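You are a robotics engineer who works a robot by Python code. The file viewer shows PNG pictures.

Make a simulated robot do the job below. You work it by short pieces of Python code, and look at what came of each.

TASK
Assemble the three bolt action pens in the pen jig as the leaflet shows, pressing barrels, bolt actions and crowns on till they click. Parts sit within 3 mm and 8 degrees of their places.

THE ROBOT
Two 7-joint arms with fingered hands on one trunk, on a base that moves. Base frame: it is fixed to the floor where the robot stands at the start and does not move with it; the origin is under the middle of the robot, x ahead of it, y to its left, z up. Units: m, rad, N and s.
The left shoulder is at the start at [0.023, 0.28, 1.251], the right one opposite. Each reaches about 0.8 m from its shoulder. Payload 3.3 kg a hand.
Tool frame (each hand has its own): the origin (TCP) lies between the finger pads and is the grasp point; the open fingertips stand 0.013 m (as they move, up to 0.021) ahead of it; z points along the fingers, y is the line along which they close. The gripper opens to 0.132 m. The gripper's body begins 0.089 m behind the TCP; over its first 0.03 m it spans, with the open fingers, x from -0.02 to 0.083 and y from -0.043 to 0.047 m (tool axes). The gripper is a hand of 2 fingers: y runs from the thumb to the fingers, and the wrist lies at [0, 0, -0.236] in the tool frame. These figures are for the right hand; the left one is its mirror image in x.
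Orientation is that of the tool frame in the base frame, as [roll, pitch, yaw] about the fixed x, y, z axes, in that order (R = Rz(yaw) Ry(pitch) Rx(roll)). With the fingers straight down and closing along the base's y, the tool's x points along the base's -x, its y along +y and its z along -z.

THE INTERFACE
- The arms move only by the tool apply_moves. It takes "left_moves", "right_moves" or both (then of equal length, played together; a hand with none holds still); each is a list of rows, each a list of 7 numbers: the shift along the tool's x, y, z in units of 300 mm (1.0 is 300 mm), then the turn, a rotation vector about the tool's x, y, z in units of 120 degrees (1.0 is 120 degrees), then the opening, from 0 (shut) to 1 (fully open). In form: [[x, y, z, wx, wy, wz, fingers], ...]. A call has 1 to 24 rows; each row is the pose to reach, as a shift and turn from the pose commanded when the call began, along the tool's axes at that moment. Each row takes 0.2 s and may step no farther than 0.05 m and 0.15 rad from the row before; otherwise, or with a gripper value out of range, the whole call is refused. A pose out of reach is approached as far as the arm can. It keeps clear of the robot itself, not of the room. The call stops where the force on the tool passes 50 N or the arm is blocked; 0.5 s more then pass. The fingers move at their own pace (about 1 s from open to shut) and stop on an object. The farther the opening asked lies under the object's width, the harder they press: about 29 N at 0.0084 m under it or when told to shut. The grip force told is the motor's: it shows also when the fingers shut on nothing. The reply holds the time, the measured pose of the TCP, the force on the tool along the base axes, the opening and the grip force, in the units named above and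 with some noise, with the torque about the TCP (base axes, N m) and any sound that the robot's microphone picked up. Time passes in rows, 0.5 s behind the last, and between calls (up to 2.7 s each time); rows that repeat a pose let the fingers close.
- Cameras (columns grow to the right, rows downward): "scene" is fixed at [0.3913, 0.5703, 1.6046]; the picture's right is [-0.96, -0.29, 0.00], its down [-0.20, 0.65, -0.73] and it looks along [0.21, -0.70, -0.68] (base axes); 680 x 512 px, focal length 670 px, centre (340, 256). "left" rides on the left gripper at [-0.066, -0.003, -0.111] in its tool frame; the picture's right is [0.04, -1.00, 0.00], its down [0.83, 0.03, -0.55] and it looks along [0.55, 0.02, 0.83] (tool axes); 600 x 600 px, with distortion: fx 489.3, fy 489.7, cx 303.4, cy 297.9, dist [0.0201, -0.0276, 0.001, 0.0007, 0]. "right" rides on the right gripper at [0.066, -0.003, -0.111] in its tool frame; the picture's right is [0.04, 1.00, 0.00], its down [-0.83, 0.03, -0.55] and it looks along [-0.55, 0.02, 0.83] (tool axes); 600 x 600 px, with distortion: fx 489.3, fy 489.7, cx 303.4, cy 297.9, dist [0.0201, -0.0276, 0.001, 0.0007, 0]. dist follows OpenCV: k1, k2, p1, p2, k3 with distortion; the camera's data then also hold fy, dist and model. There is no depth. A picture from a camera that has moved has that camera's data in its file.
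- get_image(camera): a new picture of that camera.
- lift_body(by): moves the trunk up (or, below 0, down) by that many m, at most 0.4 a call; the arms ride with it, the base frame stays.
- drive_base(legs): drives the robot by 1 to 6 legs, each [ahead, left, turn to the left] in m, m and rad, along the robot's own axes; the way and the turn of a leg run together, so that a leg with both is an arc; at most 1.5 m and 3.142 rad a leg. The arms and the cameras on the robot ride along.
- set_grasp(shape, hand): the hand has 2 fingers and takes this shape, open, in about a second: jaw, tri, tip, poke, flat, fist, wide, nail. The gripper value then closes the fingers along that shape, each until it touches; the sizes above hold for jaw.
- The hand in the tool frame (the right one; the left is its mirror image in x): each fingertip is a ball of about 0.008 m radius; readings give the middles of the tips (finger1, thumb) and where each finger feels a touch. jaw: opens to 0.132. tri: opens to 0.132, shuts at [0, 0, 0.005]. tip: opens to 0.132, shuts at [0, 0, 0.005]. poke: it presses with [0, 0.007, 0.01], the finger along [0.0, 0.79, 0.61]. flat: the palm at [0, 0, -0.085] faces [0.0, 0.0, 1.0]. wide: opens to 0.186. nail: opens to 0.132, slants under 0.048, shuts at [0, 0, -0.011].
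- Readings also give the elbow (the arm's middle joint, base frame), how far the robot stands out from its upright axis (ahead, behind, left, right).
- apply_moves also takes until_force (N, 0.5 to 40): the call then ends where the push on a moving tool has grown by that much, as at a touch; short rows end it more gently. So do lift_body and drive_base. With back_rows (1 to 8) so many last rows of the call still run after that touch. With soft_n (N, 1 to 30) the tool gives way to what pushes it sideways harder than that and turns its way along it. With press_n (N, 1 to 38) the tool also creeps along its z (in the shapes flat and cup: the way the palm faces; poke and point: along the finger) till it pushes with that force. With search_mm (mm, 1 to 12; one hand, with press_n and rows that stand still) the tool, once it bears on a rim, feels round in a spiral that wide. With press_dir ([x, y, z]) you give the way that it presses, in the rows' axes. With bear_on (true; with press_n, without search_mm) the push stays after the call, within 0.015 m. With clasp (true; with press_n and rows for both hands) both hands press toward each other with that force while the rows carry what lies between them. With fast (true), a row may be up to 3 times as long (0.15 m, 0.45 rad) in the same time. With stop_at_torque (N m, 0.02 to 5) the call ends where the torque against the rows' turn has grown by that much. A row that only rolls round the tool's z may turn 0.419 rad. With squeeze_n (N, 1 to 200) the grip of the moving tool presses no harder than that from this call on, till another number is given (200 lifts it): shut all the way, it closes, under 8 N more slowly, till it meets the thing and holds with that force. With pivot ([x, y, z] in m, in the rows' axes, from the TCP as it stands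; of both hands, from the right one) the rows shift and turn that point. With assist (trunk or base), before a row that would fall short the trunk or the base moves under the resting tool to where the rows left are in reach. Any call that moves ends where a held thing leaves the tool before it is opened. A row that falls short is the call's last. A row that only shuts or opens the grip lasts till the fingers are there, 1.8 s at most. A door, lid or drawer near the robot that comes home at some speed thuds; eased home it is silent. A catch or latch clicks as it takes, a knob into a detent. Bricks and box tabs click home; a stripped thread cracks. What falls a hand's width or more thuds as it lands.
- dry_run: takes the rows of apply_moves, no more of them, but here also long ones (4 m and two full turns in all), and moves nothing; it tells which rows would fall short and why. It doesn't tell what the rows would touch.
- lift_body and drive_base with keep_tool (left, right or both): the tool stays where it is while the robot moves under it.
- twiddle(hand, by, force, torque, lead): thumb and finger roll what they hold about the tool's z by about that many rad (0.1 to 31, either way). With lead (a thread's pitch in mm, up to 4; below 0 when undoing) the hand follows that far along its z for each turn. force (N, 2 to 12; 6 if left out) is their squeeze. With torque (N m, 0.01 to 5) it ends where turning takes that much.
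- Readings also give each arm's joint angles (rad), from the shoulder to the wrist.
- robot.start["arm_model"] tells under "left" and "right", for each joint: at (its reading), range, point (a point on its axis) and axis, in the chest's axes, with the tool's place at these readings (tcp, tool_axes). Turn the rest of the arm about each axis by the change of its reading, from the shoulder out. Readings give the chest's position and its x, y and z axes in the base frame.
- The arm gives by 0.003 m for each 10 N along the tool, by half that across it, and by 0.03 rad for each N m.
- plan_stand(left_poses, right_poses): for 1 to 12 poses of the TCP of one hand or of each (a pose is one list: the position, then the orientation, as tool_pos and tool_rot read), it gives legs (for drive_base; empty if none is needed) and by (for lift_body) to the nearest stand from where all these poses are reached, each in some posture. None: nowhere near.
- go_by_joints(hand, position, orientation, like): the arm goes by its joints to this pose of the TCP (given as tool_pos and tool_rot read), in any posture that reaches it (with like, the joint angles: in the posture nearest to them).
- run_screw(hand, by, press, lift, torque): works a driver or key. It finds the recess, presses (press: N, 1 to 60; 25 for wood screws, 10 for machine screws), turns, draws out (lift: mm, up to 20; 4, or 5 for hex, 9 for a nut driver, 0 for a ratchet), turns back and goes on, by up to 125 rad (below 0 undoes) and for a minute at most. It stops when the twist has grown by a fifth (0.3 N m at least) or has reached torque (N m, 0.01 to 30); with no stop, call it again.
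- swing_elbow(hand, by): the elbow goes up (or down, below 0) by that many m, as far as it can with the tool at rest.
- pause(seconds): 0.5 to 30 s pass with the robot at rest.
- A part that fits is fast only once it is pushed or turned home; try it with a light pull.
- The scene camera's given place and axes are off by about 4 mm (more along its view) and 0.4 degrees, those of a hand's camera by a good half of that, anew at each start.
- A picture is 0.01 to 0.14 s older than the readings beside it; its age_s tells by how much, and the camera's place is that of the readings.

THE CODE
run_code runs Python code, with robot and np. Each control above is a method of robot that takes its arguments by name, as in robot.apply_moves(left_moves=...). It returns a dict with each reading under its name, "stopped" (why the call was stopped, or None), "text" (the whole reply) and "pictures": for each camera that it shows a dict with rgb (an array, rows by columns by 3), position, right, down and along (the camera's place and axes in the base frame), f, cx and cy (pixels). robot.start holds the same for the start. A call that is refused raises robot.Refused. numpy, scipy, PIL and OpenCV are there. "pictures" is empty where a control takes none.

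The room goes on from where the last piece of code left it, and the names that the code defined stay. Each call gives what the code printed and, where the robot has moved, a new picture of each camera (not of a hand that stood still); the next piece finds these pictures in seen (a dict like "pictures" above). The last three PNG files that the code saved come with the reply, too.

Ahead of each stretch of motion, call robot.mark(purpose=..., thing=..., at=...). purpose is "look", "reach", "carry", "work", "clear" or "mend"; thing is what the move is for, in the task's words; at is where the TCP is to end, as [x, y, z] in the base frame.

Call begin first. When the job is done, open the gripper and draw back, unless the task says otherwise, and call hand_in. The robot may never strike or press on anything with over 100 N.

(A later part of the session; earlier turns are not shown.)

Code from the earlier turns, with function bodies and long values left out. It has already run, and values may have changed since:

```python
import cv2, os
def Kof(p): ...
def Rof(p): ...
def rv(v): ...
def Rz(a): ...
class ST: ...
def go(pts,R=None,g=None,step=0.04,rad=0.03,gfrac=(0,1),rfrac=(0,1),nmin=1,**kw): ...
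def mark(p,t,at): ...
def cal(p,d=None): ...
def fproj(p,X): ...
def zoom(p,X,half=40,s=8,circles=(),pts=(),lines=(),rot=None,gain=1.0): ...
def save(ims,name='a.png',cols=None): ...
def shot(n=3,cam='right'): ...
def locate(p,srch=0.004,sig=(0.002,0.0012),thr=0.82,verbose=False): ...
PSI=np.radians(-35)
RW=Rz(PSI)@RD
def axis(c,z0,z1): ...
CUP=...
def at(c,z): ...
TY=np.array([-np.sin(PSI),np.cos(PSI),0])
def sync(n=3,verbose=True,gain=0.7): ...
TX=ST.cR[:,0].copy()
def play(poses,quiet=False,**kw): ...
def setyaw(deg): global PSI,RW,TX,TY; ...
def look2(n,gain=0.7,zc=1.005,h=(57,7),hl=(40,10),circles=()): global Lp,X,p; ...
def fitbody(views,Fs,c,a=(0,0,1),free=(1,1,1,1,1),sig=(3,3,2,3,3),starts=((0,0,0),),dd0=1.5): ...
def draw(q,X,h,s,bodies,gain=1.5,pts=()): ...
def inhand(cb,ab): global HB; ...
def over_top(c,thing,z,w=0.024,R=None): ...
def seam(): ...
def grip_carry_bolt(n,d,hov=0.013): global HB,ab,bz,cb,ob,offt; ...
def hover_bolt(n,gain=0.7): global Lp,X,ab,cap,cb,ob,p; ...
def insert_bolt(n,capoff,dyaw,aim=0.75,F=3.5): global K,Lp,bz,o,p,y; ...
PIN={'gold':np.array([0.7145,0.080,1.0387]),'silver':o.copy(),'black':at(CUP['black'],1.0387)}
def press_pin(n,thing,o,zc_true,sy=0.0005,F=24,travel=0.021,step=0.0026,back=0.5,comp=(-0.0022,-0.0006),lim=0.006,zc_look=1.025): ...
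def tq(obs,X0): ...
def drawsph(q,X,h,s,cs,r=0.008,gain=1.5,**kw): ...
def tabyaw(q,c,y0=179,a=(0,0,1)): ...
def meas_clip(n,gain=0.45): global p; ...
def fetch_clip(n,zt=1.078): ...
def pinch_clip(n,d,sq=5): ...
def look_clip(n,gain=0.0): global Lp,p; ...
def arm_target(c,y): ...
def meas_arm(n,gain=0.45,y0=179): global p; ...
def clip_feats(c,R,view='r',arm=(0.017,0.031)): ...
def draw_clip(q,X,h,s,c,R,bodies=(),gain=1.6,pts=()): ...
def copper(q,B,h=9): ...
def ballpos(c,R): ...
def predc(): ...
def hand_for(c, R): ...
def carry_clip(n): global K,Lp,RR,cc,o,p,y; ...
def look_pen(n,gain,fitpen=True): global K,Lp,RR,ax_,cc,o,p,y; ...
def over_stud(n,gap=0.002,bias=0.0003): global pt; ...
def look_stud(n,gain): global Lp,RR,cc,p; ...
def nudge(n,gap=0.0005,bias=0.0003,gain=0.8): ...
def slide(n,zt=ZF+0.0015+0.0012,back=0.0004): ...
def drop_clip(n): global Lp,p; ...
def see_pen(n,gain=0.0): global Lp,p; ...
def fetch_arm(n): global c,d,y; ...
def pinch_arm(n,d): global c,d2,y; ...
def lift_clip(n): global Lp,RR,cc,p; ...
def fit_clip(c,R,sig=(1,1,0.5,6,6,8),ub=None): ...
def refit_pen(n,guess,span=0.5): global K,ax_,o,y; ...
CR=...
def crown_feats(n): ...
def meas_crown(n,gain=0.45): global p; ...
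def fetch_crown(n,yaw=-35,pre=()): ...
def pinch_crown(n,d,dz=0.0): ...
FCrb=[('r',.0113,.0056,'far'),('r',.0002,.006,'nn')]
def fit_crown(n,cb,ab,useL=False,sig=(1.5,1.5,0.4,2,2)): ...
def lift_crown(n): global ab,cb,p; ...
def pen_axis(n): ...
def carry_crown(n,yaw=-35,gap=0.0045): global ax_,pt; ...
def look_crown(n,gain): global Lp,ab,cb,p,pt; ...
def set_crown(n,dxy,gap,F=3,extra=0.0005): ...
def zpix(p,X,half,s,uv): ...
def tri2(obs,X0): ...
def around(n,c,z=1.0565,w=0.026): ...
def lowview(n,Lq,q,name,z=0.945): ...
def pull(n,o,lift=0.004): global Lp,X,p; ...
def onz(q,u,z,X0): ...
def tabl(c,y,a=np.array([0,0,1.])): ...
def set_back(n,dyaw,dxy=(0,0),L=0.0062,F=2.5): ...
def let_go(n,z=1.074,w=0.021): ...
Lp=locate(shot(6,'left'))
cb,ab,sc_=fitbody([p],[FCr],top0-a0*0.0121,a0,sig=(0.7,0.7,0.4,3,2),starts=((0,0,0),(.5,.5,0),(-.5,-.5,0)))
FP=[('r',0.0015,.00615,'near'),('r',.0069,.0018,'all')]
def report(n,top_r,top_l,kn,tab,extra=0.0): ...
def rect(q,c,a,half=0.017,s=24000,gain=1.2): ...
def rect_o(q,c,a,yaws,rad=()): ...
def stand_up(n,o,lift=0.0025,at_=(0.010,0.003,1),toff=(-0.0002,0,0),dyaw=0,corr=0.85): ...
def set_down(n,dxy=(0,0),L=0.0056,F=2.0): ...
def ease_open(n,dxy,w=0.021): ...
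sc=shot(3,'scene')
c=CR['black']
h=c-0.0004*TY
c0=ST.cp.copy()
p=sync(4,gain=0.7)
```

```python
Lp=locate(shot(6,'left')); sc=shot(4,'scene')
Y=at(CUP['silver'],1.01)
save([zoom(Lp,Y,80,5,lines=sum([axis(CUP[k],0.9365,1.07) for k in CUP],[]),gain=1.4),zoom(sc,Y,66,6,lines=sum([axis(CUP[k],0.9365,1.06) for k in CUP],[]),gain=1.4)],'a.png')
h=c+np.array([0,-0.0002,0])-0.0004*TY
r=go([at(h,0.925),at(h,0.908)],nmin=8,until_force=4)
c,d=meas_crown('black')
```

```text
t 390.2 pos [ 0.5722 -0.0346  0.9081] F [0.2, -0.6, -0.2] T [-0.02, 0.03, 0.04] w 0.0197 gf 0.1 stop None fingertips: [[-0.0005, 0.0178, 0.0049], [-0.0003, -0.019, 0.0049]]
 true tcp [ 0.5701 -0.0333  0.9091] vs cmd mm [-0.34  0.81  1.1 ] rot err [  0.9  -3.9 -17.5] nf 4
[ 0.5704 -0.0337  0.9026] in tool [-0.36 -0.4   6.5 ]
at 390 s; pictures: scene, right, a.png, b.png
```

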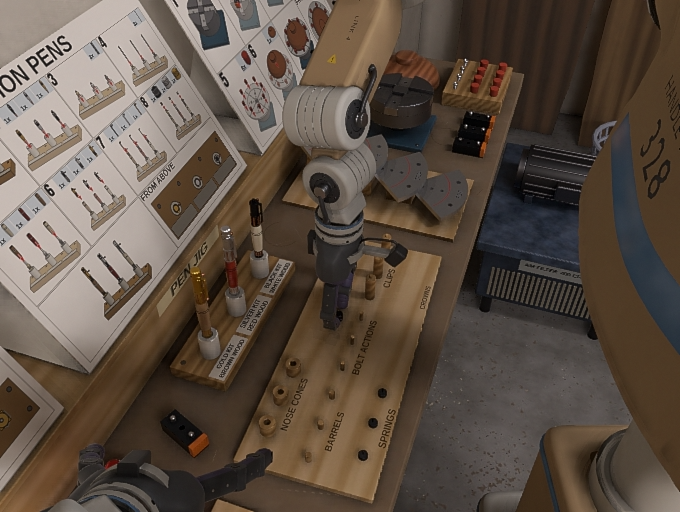

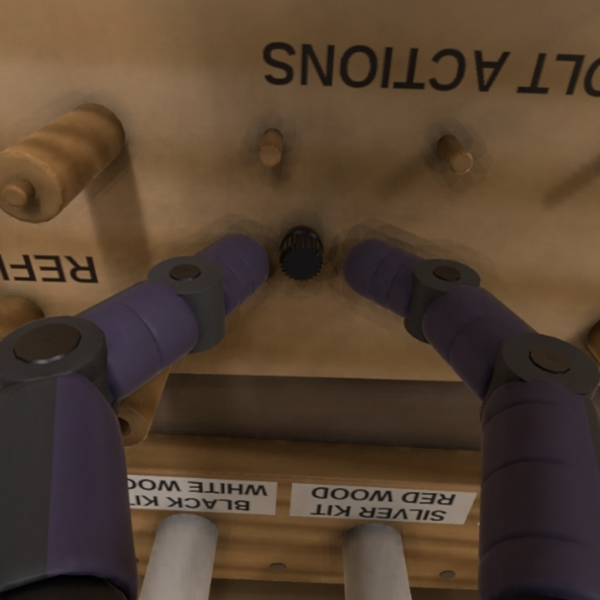

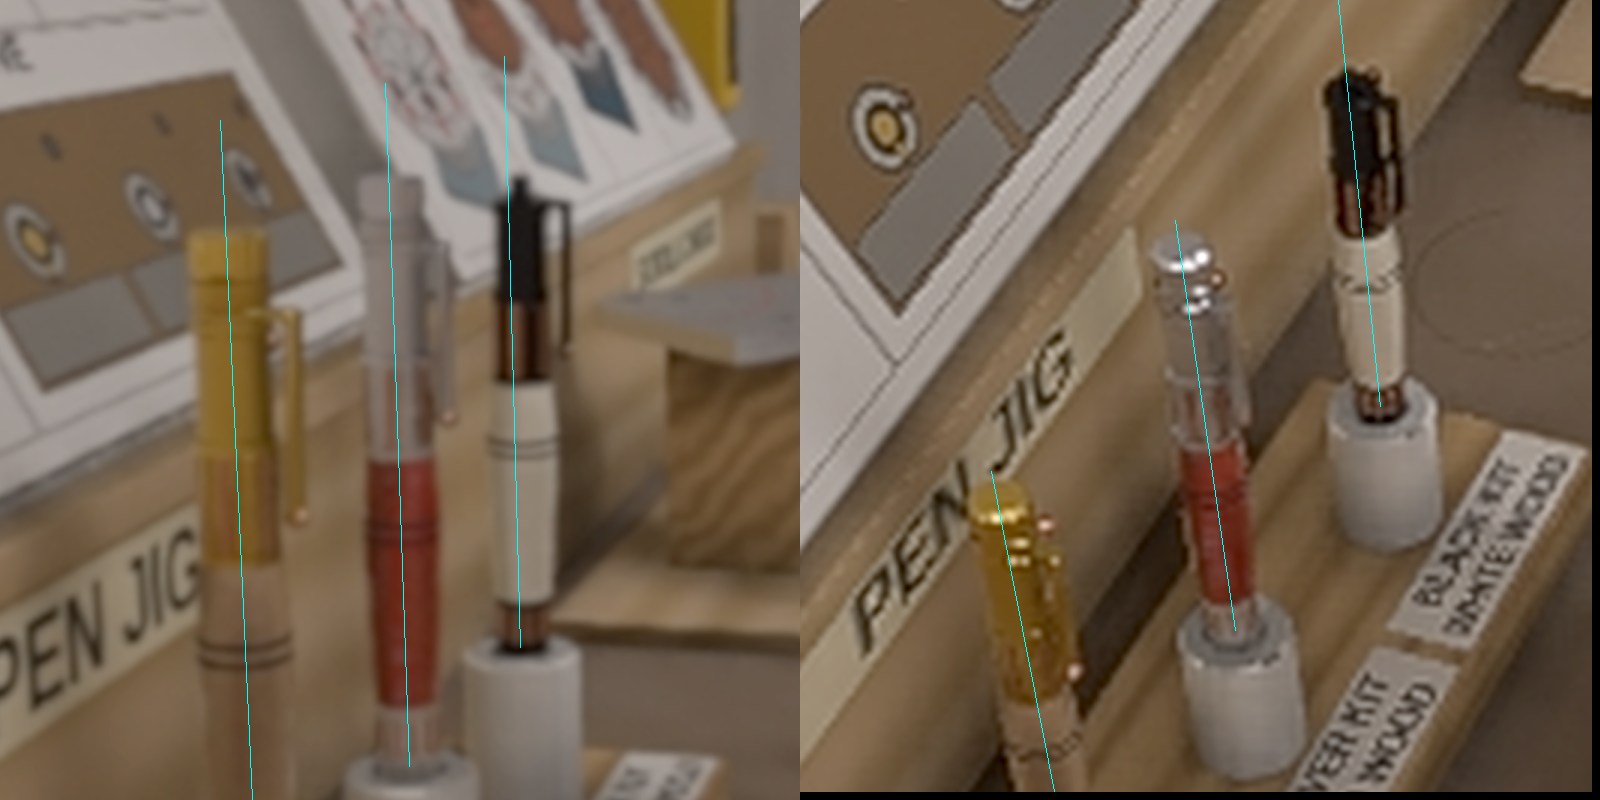

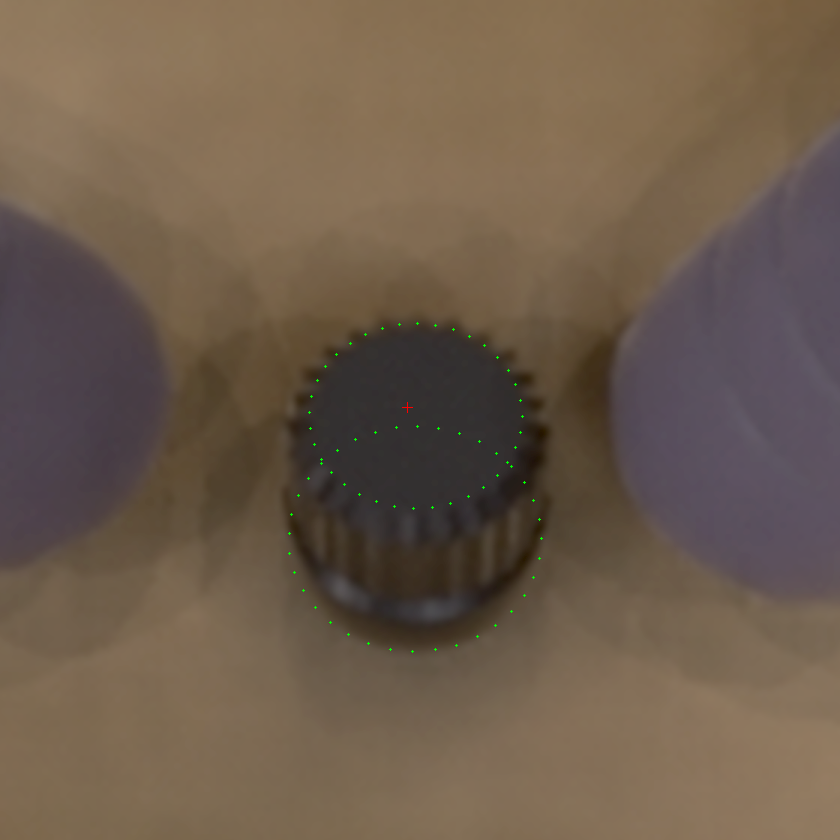

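```python
c,d=pinch_crown('black',d,-0.0031)
```

```text
t 391.5 pos [ 0.573  -0.0346  0.9045] F [-1.4, 0.1, -0.3] T [0.03, 0.03, 0.0] w 0.0081 gf 3.0 stop None fingertips: [[0.0001, 0.0118, 0.005], [0.0001, -0.013, 0.0049]] | touch: [[0.0012, 0.0058, 0.006], [0.0015, -0.0057, 0.0048]]
 true tcp [ 0.5708 -0.0337  0.907 ] vs cmd mm [0.21 0.72 1.59] rot err [ -4.1  -0.1 -12.9] nf 3
[ 0.5703 -0.0328  0.9026] in tool [0.42 0.87 4.39]
at 391 s; pictures: scene, right, b.png
```

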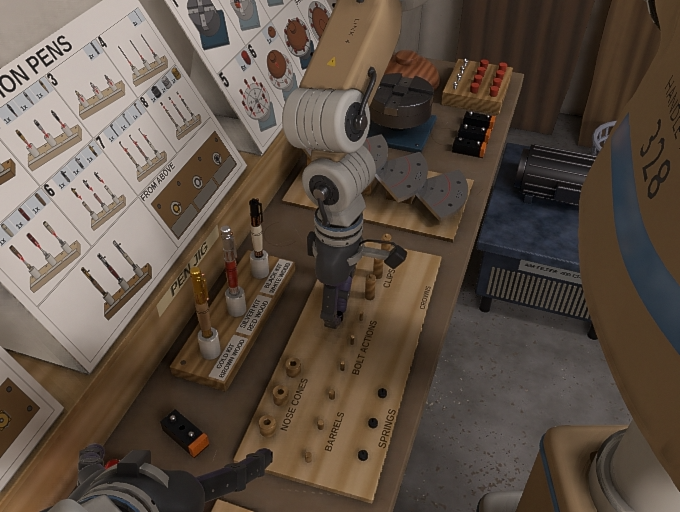

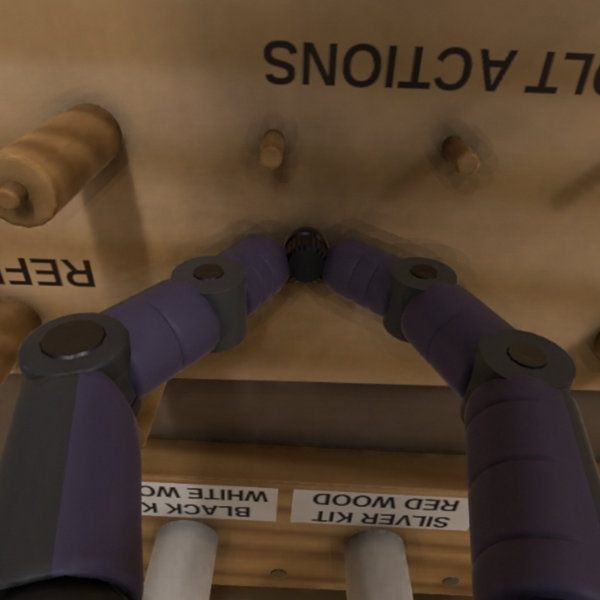

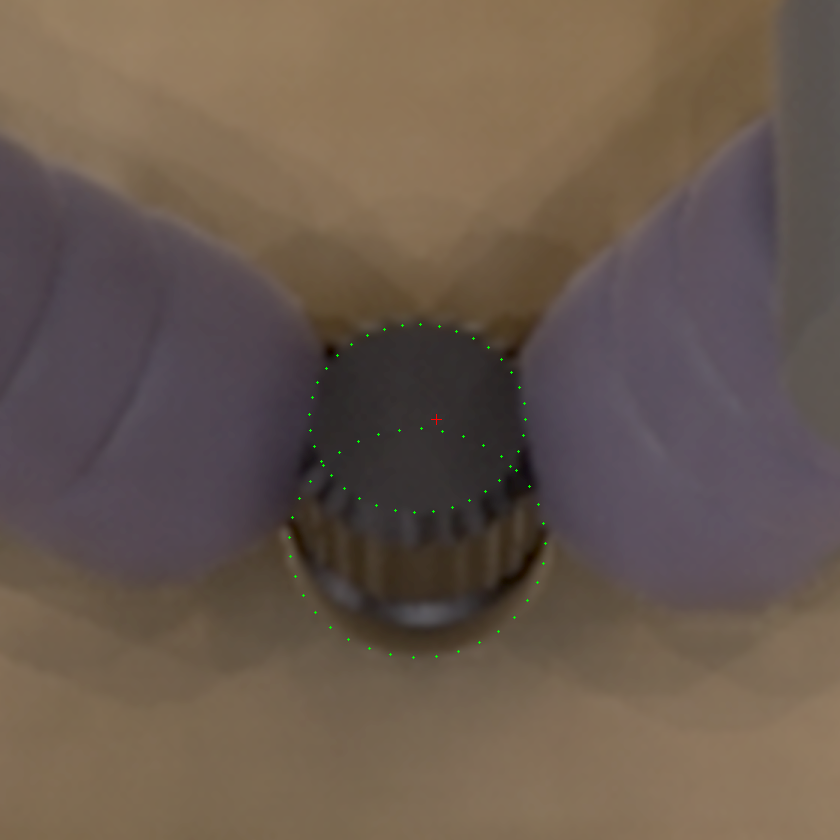

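```python
r=lift_crown('black')
```

```text
t 392.7 pos [ 0.5707 -0.036   0.9166] F [-0.6, -0.1, -0.5] T [0.01, 0.0, 0.02] w 0.007 gf 2.7 stop None fingertips: [[0.0002, 0.0121, 0.0056], [0.0001, -0.013, 0.0049]] | touch: [[0.0012, 0.0058, 0.0059], [0.0005, -0.0066, 0.0052]]
 true tcp [ 0.5703 -0.0337  0.9167] vs cmd mm [-0.26  0.66  0.29] rot err [  1.6  -4.1 -16.5] nf 3
crown bottom [ 0.5699 -0.0326  0.9005] axis [ 0.003 -0.002  1.   ] score 6.0 in tool [ 0.44  1.05 16.19]
at 393 s; pictures: scene, right, b.png
```

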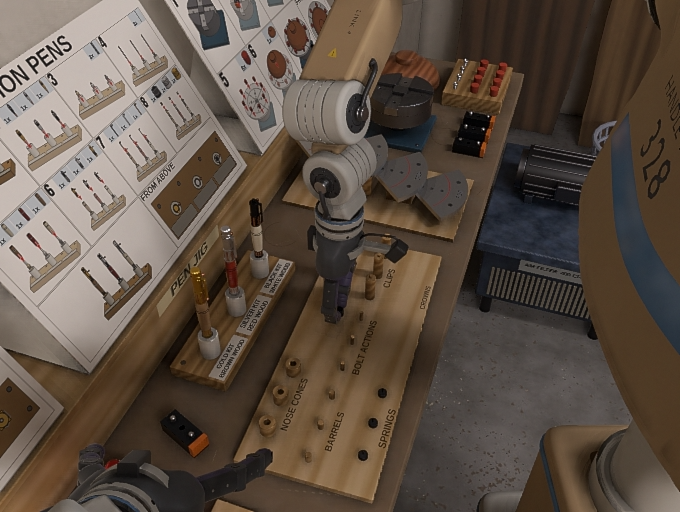

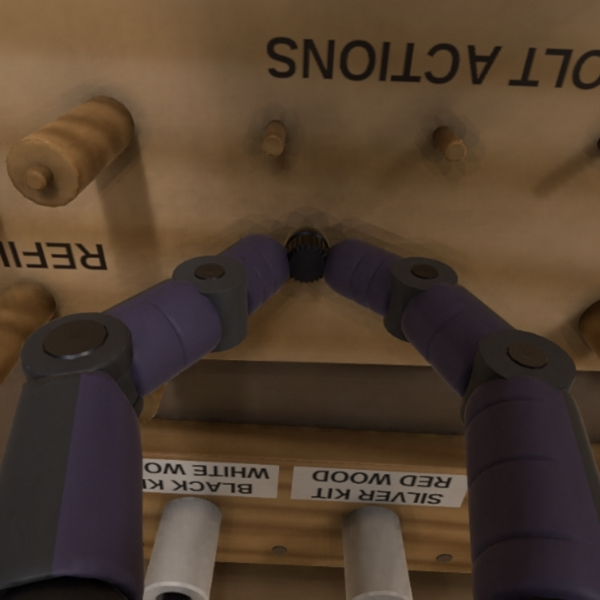

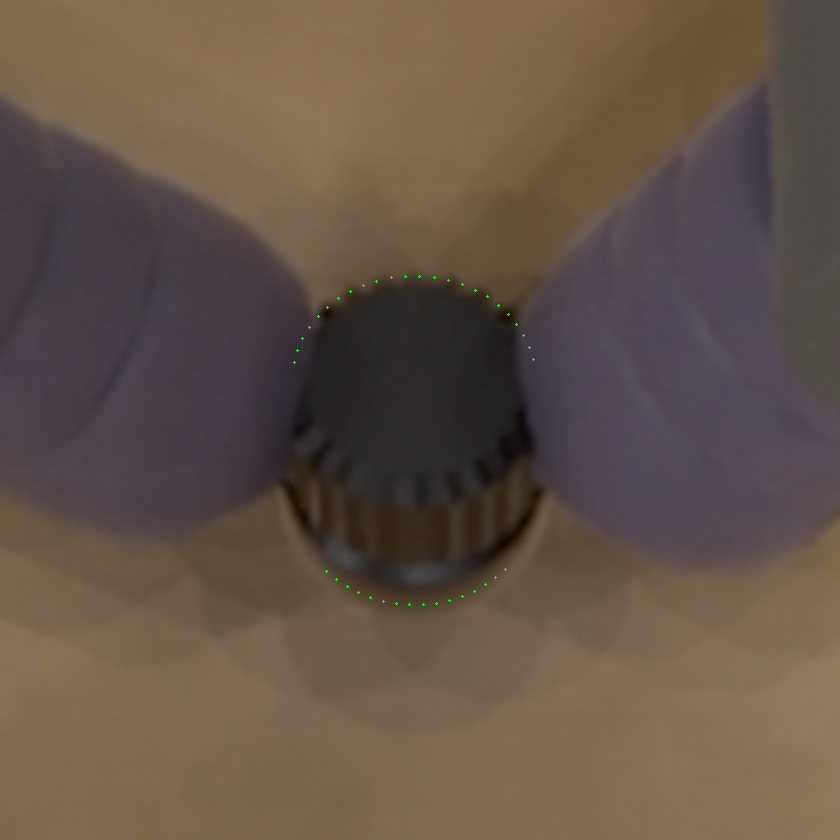

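```python
n='black'; gap=0.0035; yaw=-35
ax_=pen_axis(n); pt=PIN[n]+ax_*0.0069
Qy=Rz(np.radians(yaw)-PSI); Q=rv(np.cross(Qy@ab,ax_))@Qy; setyaw(yaw)
t=pt+ax_*gap-Q@(cb-ST.tp); R=Q@ST.cR
v=ST.cp-t; v[2]=0; v/=np.linalg.norm(v)
go([at(ST.cp-0.004*v,1.0),at(t+0.045*v,1.08),at(t,1.079),t],R=R,rad=0.035,step=0.026,nmin=14,rfrac=(0.25,0.8))
look_crown(n,0.7)
```

```text
t 396.0 pos [ 0.707  -0.0778  1.0644] F [0.2, 0.3, -0.2] T [0.05, -0.04, 0.01] w 0.007 gf 2.6 stop None fingertips: [[0.0002, 0.0121, 0.0056], [0.0001, -0.013, 0.0049]] | touch: [[0.0013, 0.0072, 0.0058], [0.0009, -0.0057, 0.005]]
 true tcp [ 0.7075 -0.0757  1.0639] vs cmd mm [ 3.5  -1.69 -1.32] rot err [ 0.2  0.7 -6.4] nf 9
crown bottom [ 0.7083 -0.0753  1.0477] axis [-0.024  0.045  0.999] score 7.6 in tool [ 0.38  1.08 16.2 ]
crown - stud mm [ 3.37 -1.52  2.16] TX,TY -3.63 0.69
at 396 s; pictures: scene, right, a.png
```

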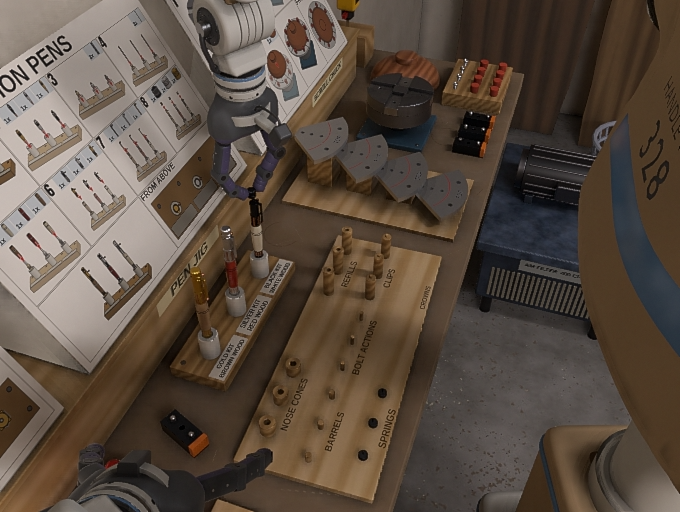

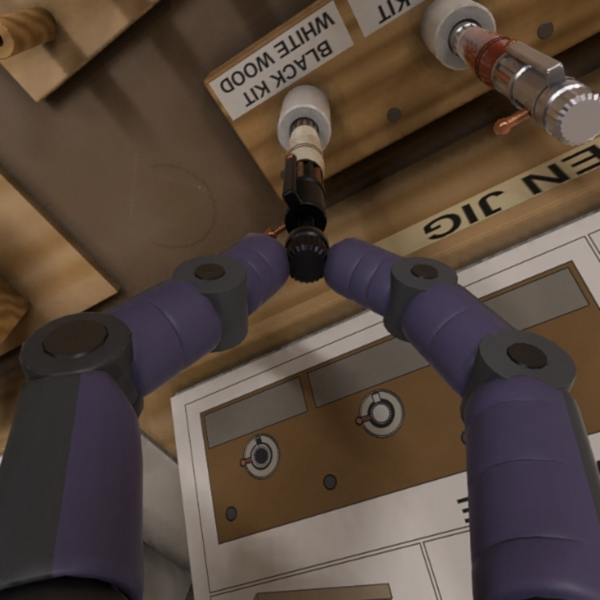

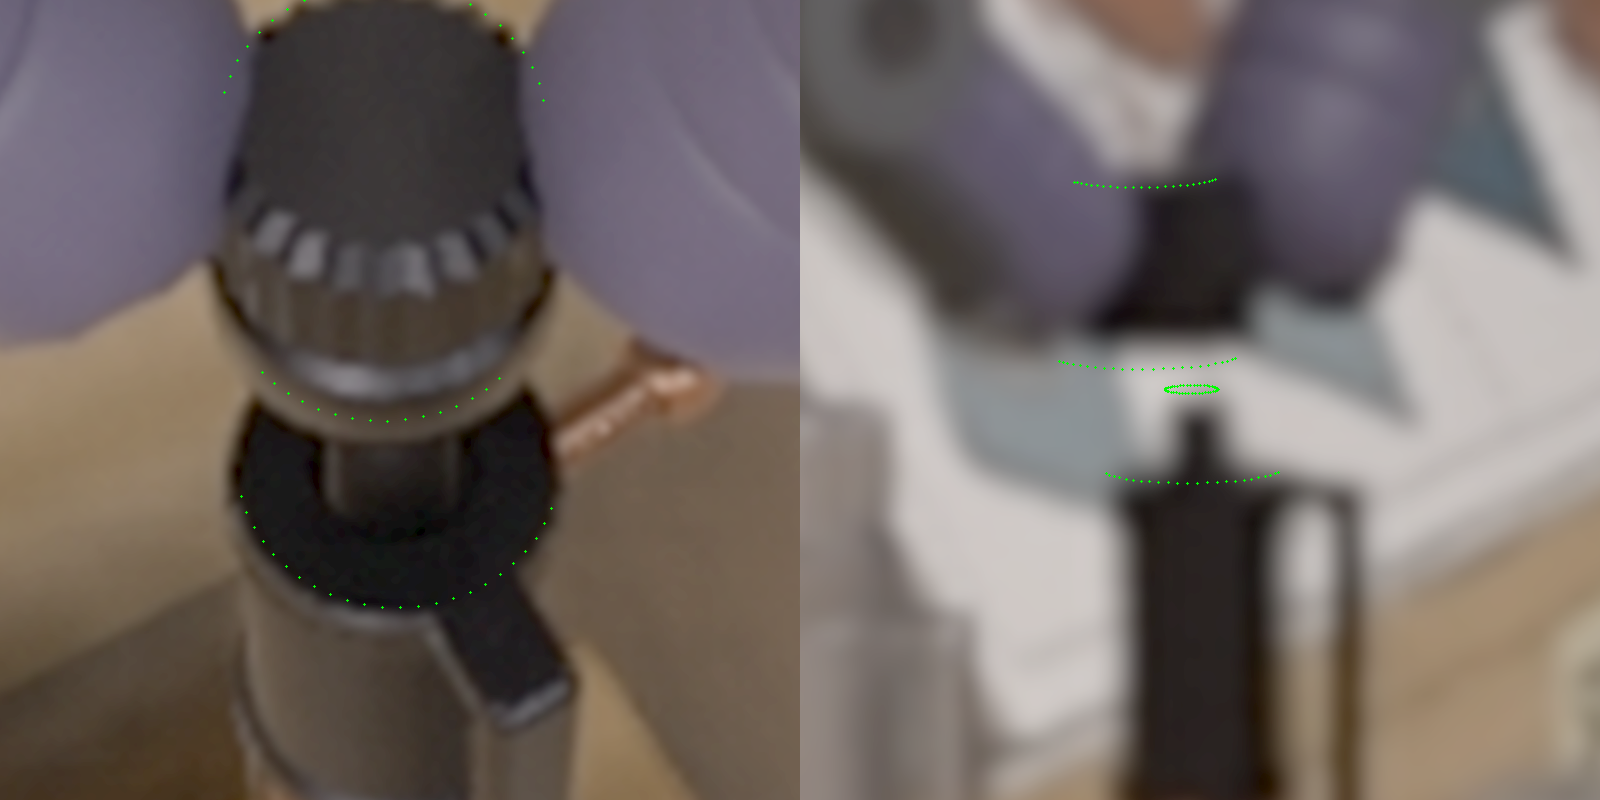

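```python
print(FCrb)
FB=[('r',0.0121,0.00495,'all'),('r',0.0109,0.0059,'far'),('r',0.0001,0.0063,'near')]
cam=cal(p)['position']; ray=(cb-cam)/np.linalg.norm(cb-cam)
ims=[]
for s_ in (0.0,0.0015):
    c1,a1,s1=fitbody([p],[[FB[1],('r',0.0001,0.0063,'nn')]],cb-ray*s_+TX*0.0005,ab,sig=(0.5,0.5,0.1,1.5,1),dd0=1.0)
    print(c1,a1,s1,((c1-pt)@TX*1e3,(c1-pt)@TY*1e3,(c1-pt)[2]*1e3))
    ims.append(draw(p,c1+[0,0,.002],50,8,[(c1,a1,FB),(PIN['black'],ax_,[('r',0.0015,.00615,'near')])],gain=1.8))
save(ims,'a.png')
save([draw(Lp,pt,25,16,[(c1,a1,[('r',0,.0063,'near'),('r',.0121,.005,'near')]),(PIN['black'],ax_,FP)],gain=0.6)],'b.png')
```

```text
[('r', 0.0113, 0.0056, 'far'), ('r', 0.0002, 0.006, 'nn')]
[ 0.708  -0.075   1.0477] [-0.0131  0.0412  0.9991] 7.790690518427277 (np.float64(-3.2120424599587505), np.float64(0.7592845812299772), np.float64(2.1667537433758266))
[ 0.7073 -0.0746  1.049 ] [-0.0192  0.0413  0.999 ] 8.07086628848347 (np.float64(-2.4481819922244537), np.float64(0.7474799382505006), np.float64(3.4572256699245685))
at 396 s; pictures: a.png, b.png
```

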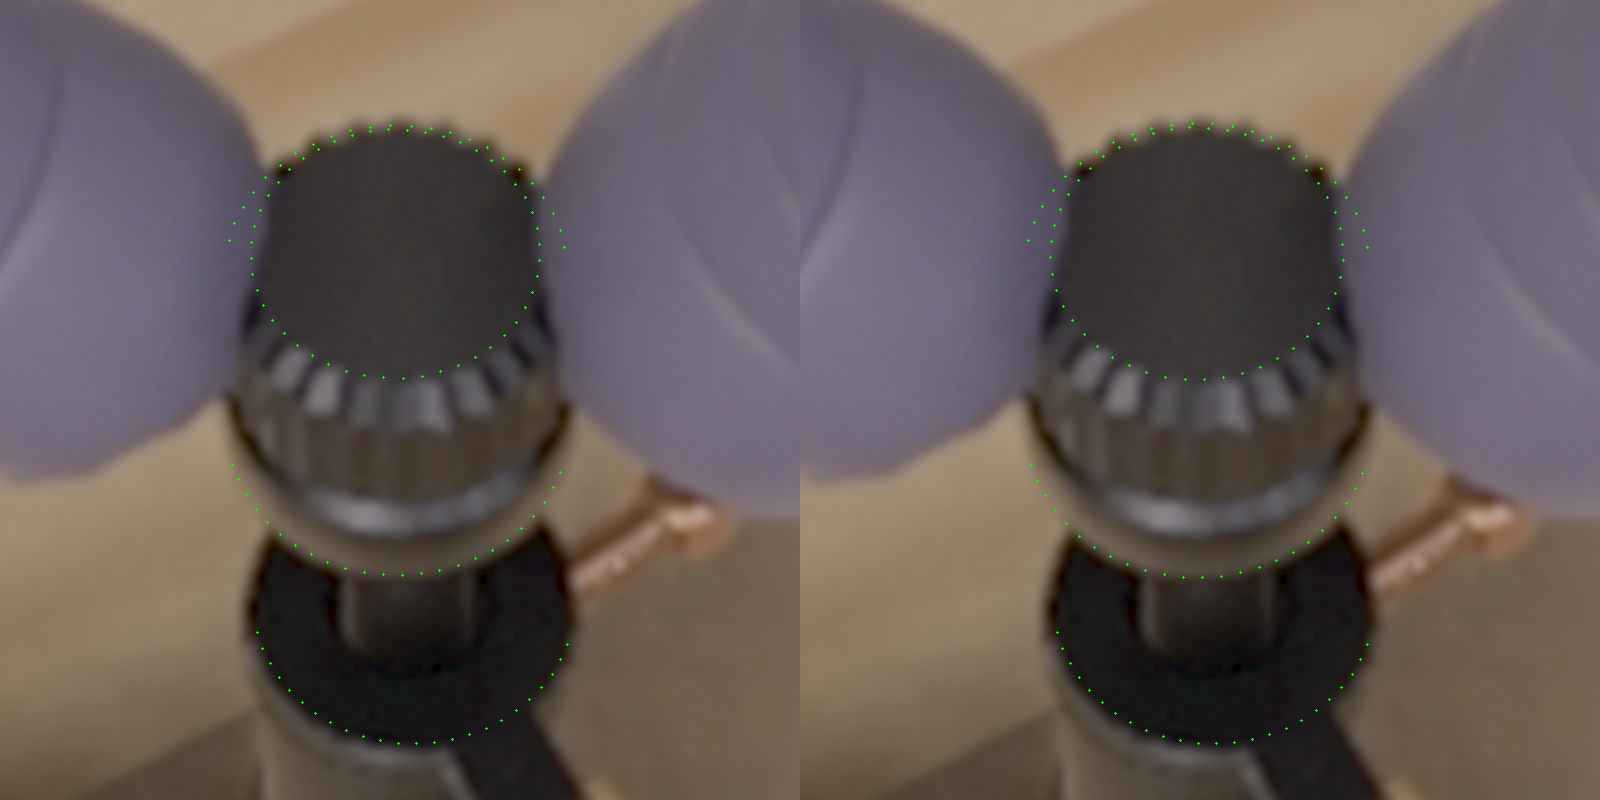

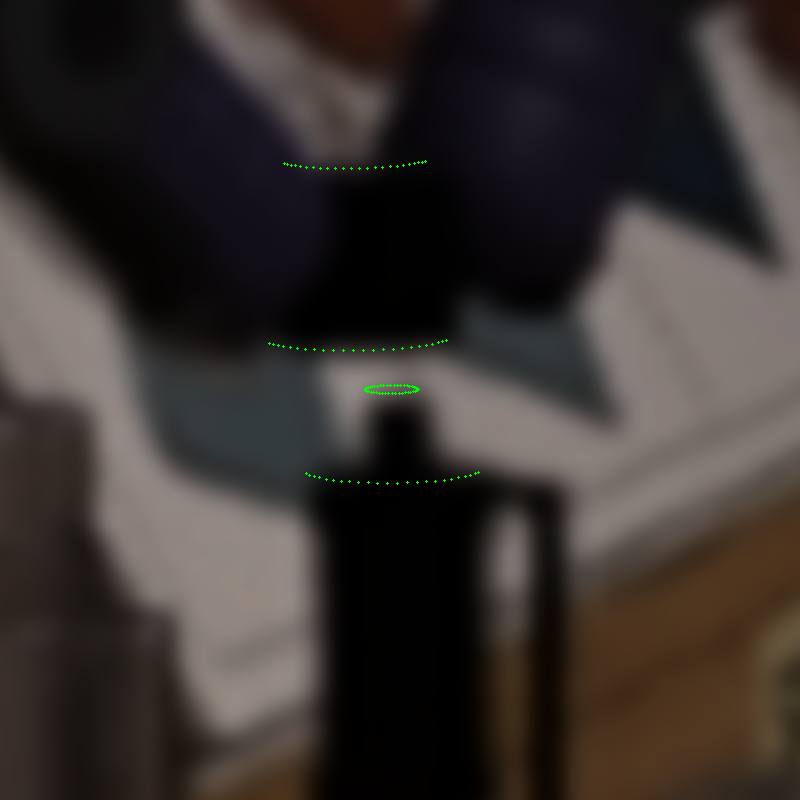

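```python
FCrb=[FB[1],('r',0.0001,0.0063,'nn')]
cb,ab=c1,a1; inhand(cb,ab)
dlt=(pt+ax_*0.0013)-cb; c0=ST.cp.copy(); tgt=ST.tp+dlt; tgt=c0+dlt+0.5*(ST.tp-c0)*0
print((ST.cp-ST.tp)*1e3)
r=play([(c0+dlt*[0.7,0.7,0.2],ST.cR,0),(c0+dlt,ST.cR,0)])
look_crown('black',0.5)
```

```text
[-1.0501  0.5062  0.3974]
t 396.6 pos [ 0.7044 -0.0762  1.0629] F [-0.3, 0.5, -0.5] T [0.03, 0.01, -0.02] w 0.007 gf 2.9 stop None fingertips: [[0.0002, 0.0121, 0.0056], [0.0001, -0.013, 0.0049]] | touch: [[0.0008, 0.0072, 0.0058], [0.0011, -0.0062, 0.0057]]
Traceback (most recent call last):
  File "code178", line 13, in look_crown
    p=sync(4,gain=gain); Lp=locate(shot(8,'left')); cb,ab=fit_crown(n,*pred(),sig=(0.7,0.7,0.3,1,1))
  File "code53", line 3, in sync
    p=locate(shot(n),verbose=False); t,R=tool_of(p)
  File "code20", line 5, in locate
    m=match(f,p,srch)
  File "code12", line 17, in match
    ref=cal(f['ref']); o,d=ray(ref,f['uv']); n=np.cross(a,b); Xr=o+d*((X-o)@n)/(d@n)
                           ~~~^^^^^^^^^^^^^
TypeError: 'numpy.ndarray' object is not callable
at 397 s; pictures: scene
```

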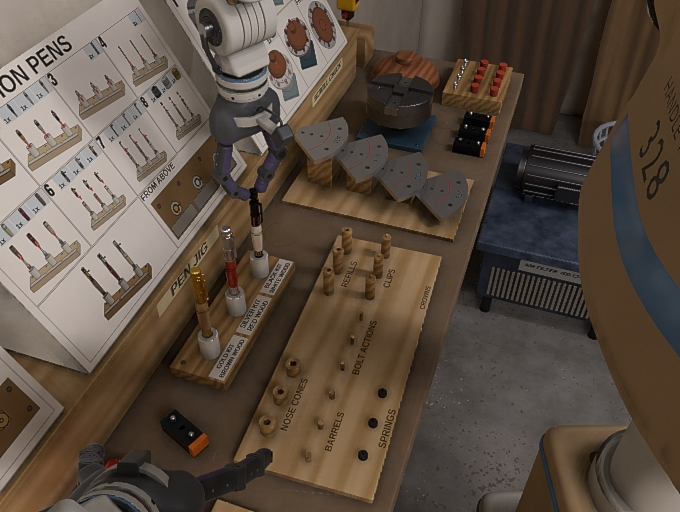

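```python
def ray(p,uv):
    d=p.get('dist',np.zeros(5))
    x=cv2.undistortPoints(np.array([[uv]],float),Kof(p),np.array(d,float))[0,0]
    v=Rof(p)@np.array([x[0],x[1],1]); return np.array(p['position'],float),v/np.linalg.norm(v)
look_crown('black',0.5)
```

```text
true tcp [ 0.7047 -0.0755  1.0633] vs cmd mm [ 0.77 -1.21  1.18] rot err [ 2.3 -0.6 -5.4] nf 9
crown bottom [ 0.7046 -0.0744  1.0484] axis [-0.019  0.037  0.999] score 8.3 in tool [ 1.52  1.09 14.83]
crown - stud mm [-0.32 -0.61  2.89] TX,TY -0.09 -0.68
at 397 s; pictures: a.png
```

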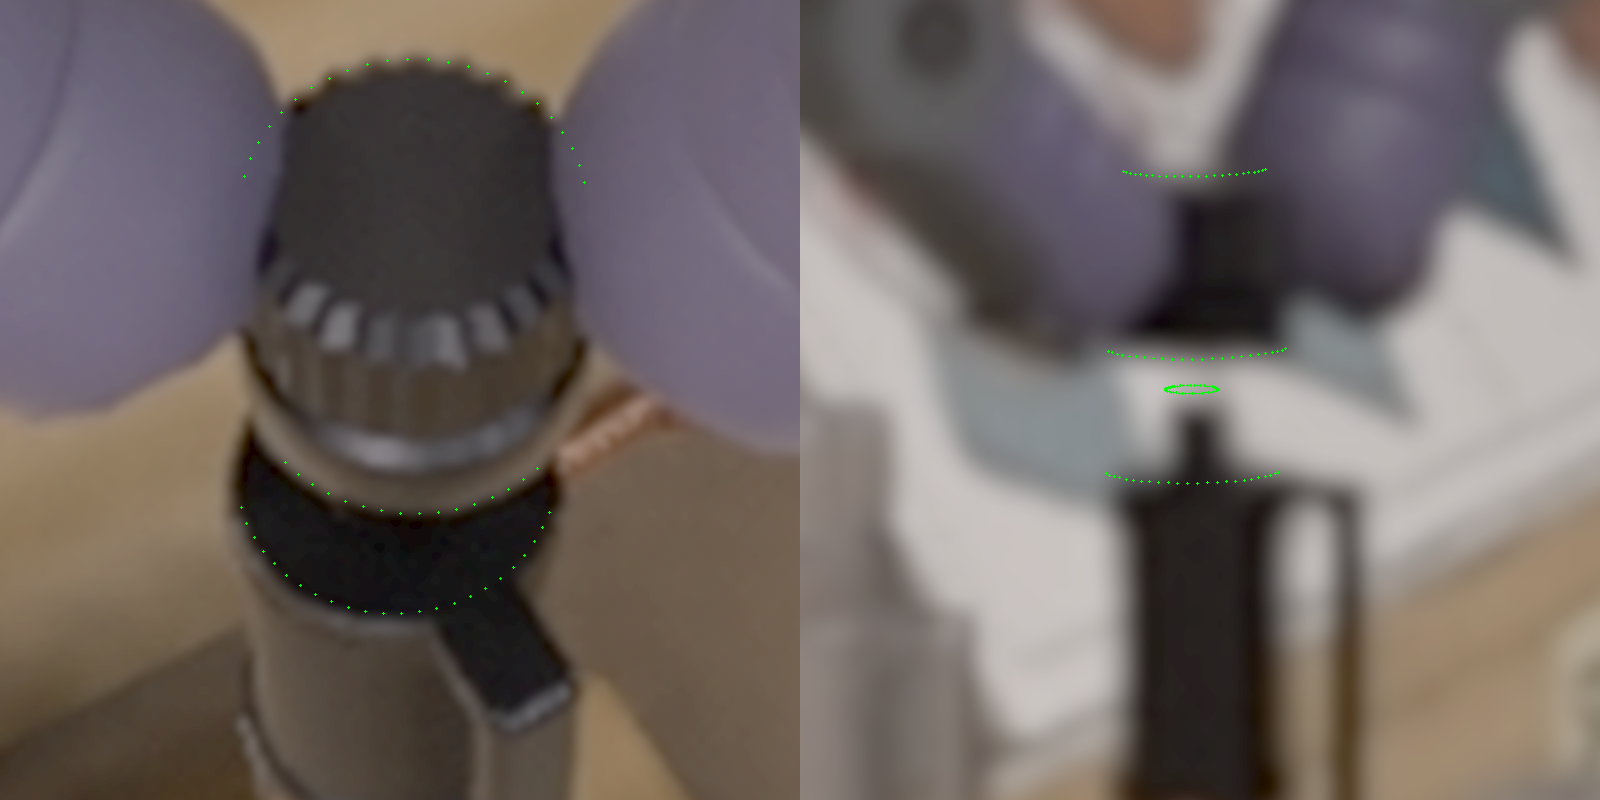

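```python
c0=ST.cp.copy(); dxy=np.array([-0.0003,0.0003,0])
r=play([(c0+dxy-ax_*z,ST.cR,0) for z in (0.0012,0.0023)],until_force=2)
look_crown('black',0.5)
```

```text
t 397.3 pos [ 0.7036 -0.0758  1.061 ] F [-0.2, 0.9, 0.5] T [0.02, 0.0, 0.02] w 0.007 gf 3.2 stop None fingertips: [[0.0002, 0.0121, 0.0056], [0.0001, -0.013, 0.0049]] | touch: [[0.0014, 0.0072, 0.006], [0.0012, -0.0061, 0.0056]]
 true tcp [ 0.7039 -0.0744  1.0608] vs cmd mm [-0.21  0.26  0.37] rot err [ 2.5 -0.3 -5.6] nf 10
crown bottom [ 0.7037 -0.0733  1.0459] axis [-0.017  0.035  0.999] score 8.6 in tool [ 1.56  1.09 14.83]
crown - stud mm [-1.19  0.48  0.38] TX,TY 1.25 -0.29
at 397 s; pictures: scene, a.png
```

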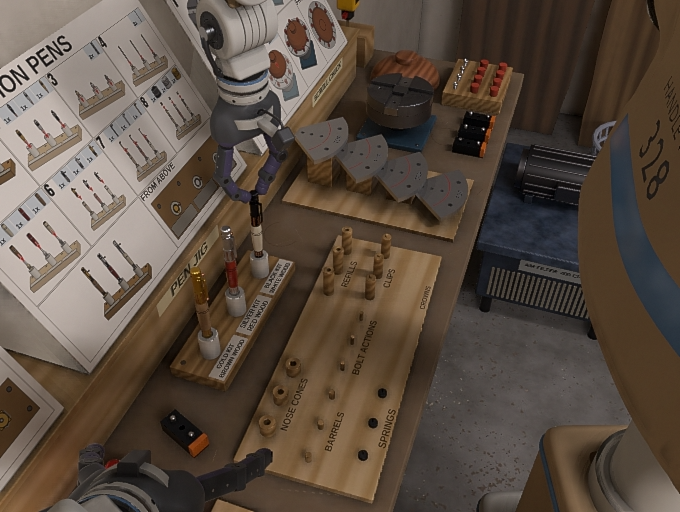

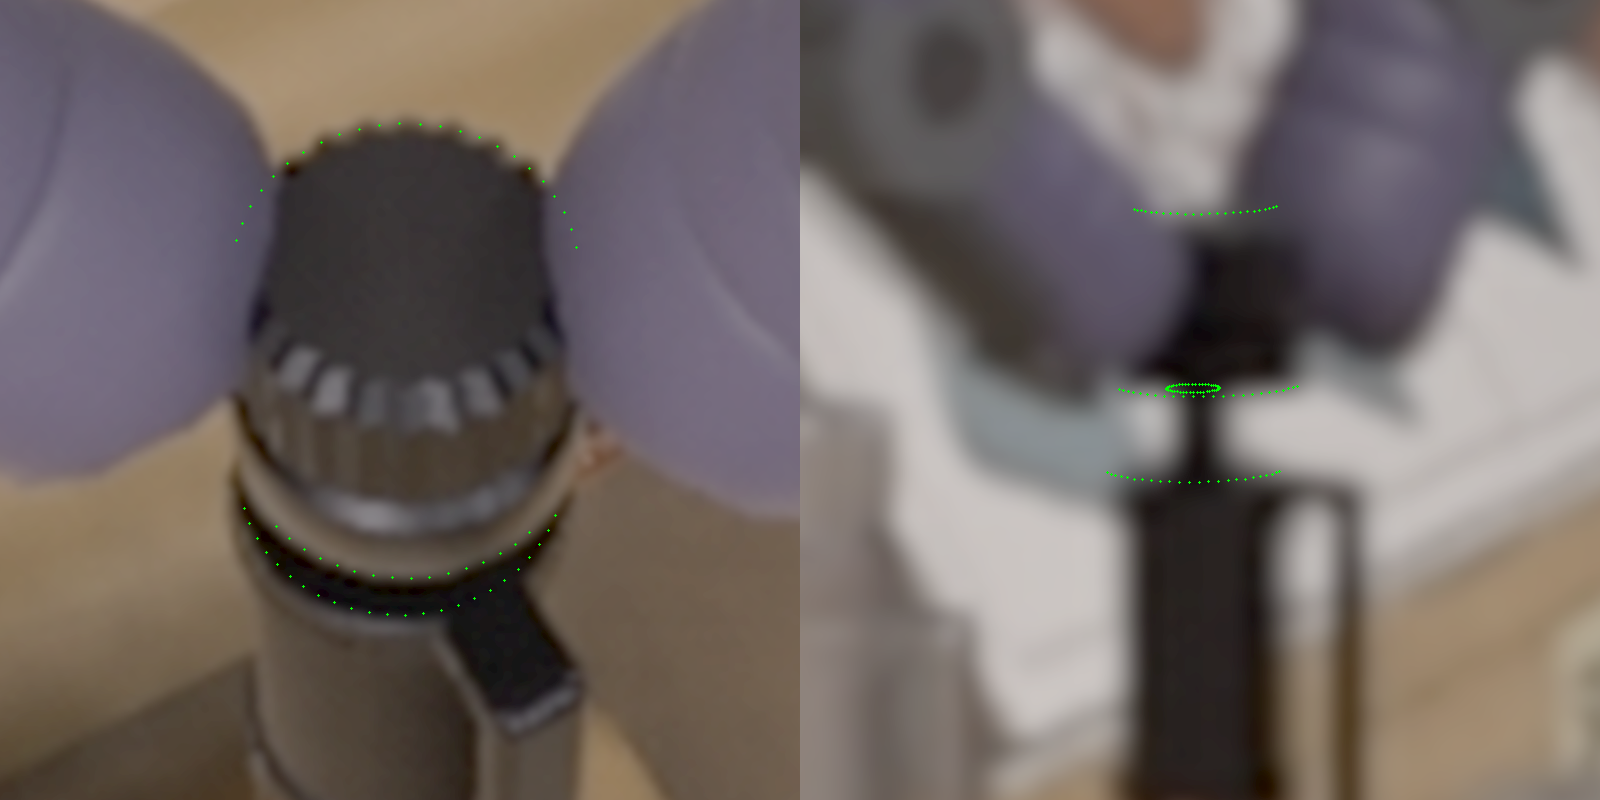

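```python
c0=ST.cp.copy(); dxy=np.array([0.0010,-0.0003,0])
poses=[(c0+dxy-ax_*z,ST.cR,0) for z in (0.0001,0.0010,0.0020,0.0031,0.0042,0.0053)]
z0=ST.tp[2]; r=play(poses,until_force=2.0)
look_crown('black',0.4); print('went down',(z0-ST.tp[2])*1e3)
```

```text
t 399.1 pos [ 0.7044 -0.0756  1.0557] F [1.0, -0.5, 1.5] T [0.02, -0.03, -0.01] w 0.007 gf 3.2 stop None fingertips: [[-0.0003, 0.0113, 0.0052], [0.0004, -0.0125, 0.0049]] | touch: [[0.0008, 0.0066, 0.0061], [0.0011, -0.0061, 0.005]]
 true tcp [ 0.705  -0.0744  1.0563] vs cmd mm [-0.13  0.67  0.95] rot err [ 2.  -0.9 -5.4] nf 9
crown bottom [ 0.7051 -0.0735  1.0414] axis [-0.013  0.034  0.999] score 8.0 in tool [ 1.24  1.09 14.8 ]
crown - stud mm [ 0.21  0.29 -4.11] TX,TY -0.0 0.35
went down 4.5294853102963994
at 399 s; pictures: scene, right, a.png
```

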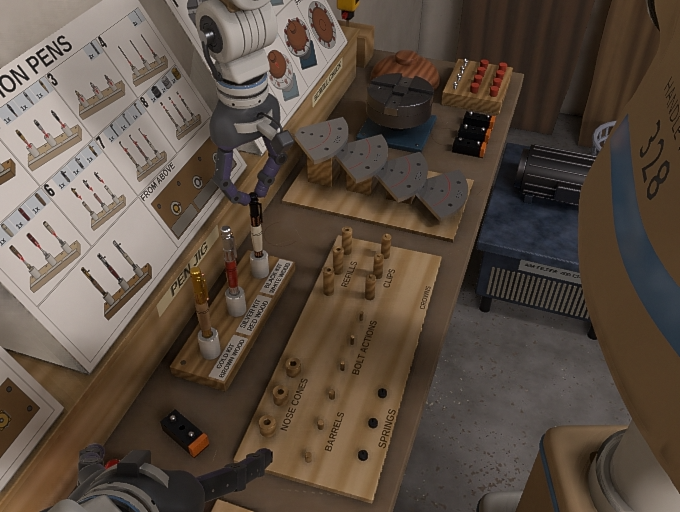

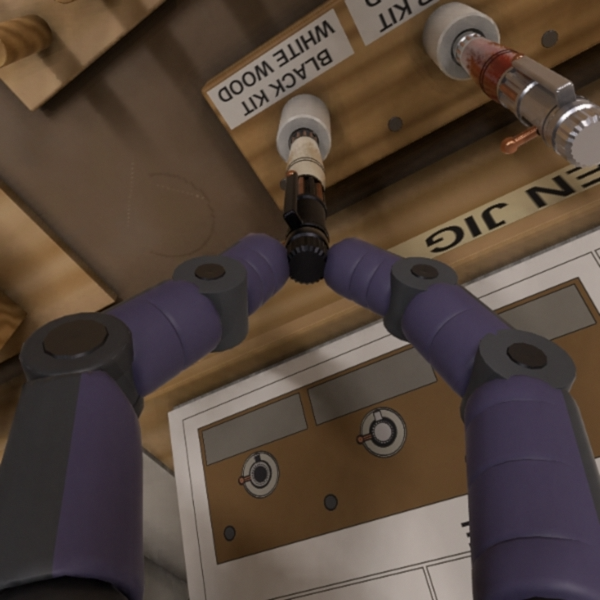

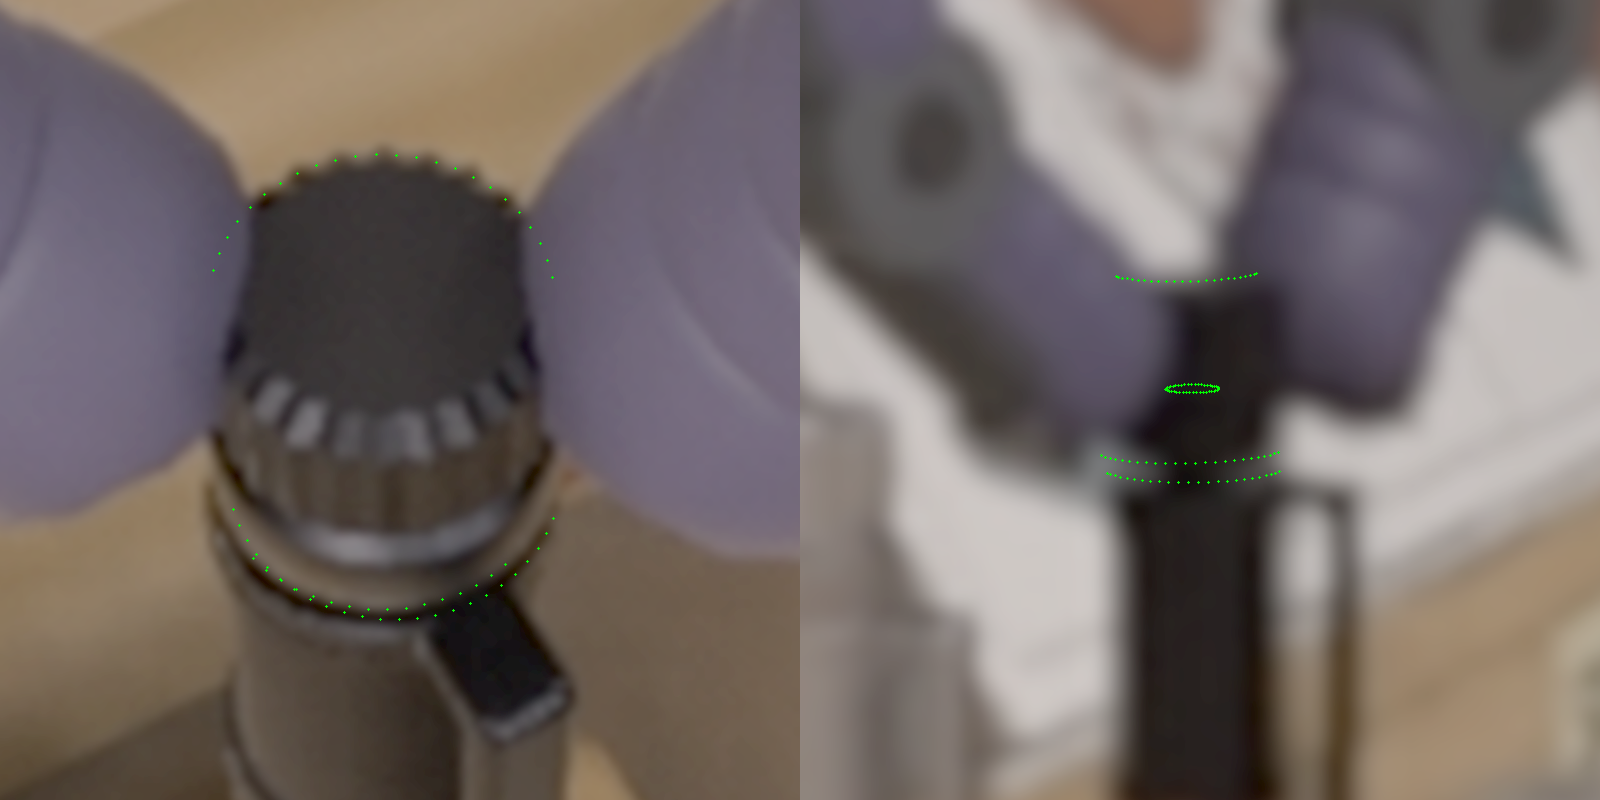

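```python
r=over_top(np.array([0.7046,-0.0732,0])-0.0004*TY,'black crown',1.073,R=RW)
look2('black',gain=0.7,zc=1.04,h=(57,7),hl=(40,10))
```

```text
t 402.5 pos [ 0.7028 -0.0748  1.0731] F [0.0, 0.5, -0.6] T [0.0, -0.02, -0.01] w 0.0001 gf 20.0 stop None fingertips: [[-0.0005, 0.0051, 0.0055], [-0.0003, -0.0062, 0.0046]]
 true tcp [ 0.7043 -0.0742  1.0727] vs cmd mm [-0.06 -0.66 -0.26] rot err [-4.  -0.5 -5.6] nf 9
at 403 s; pictures: scene, right, a.png
```

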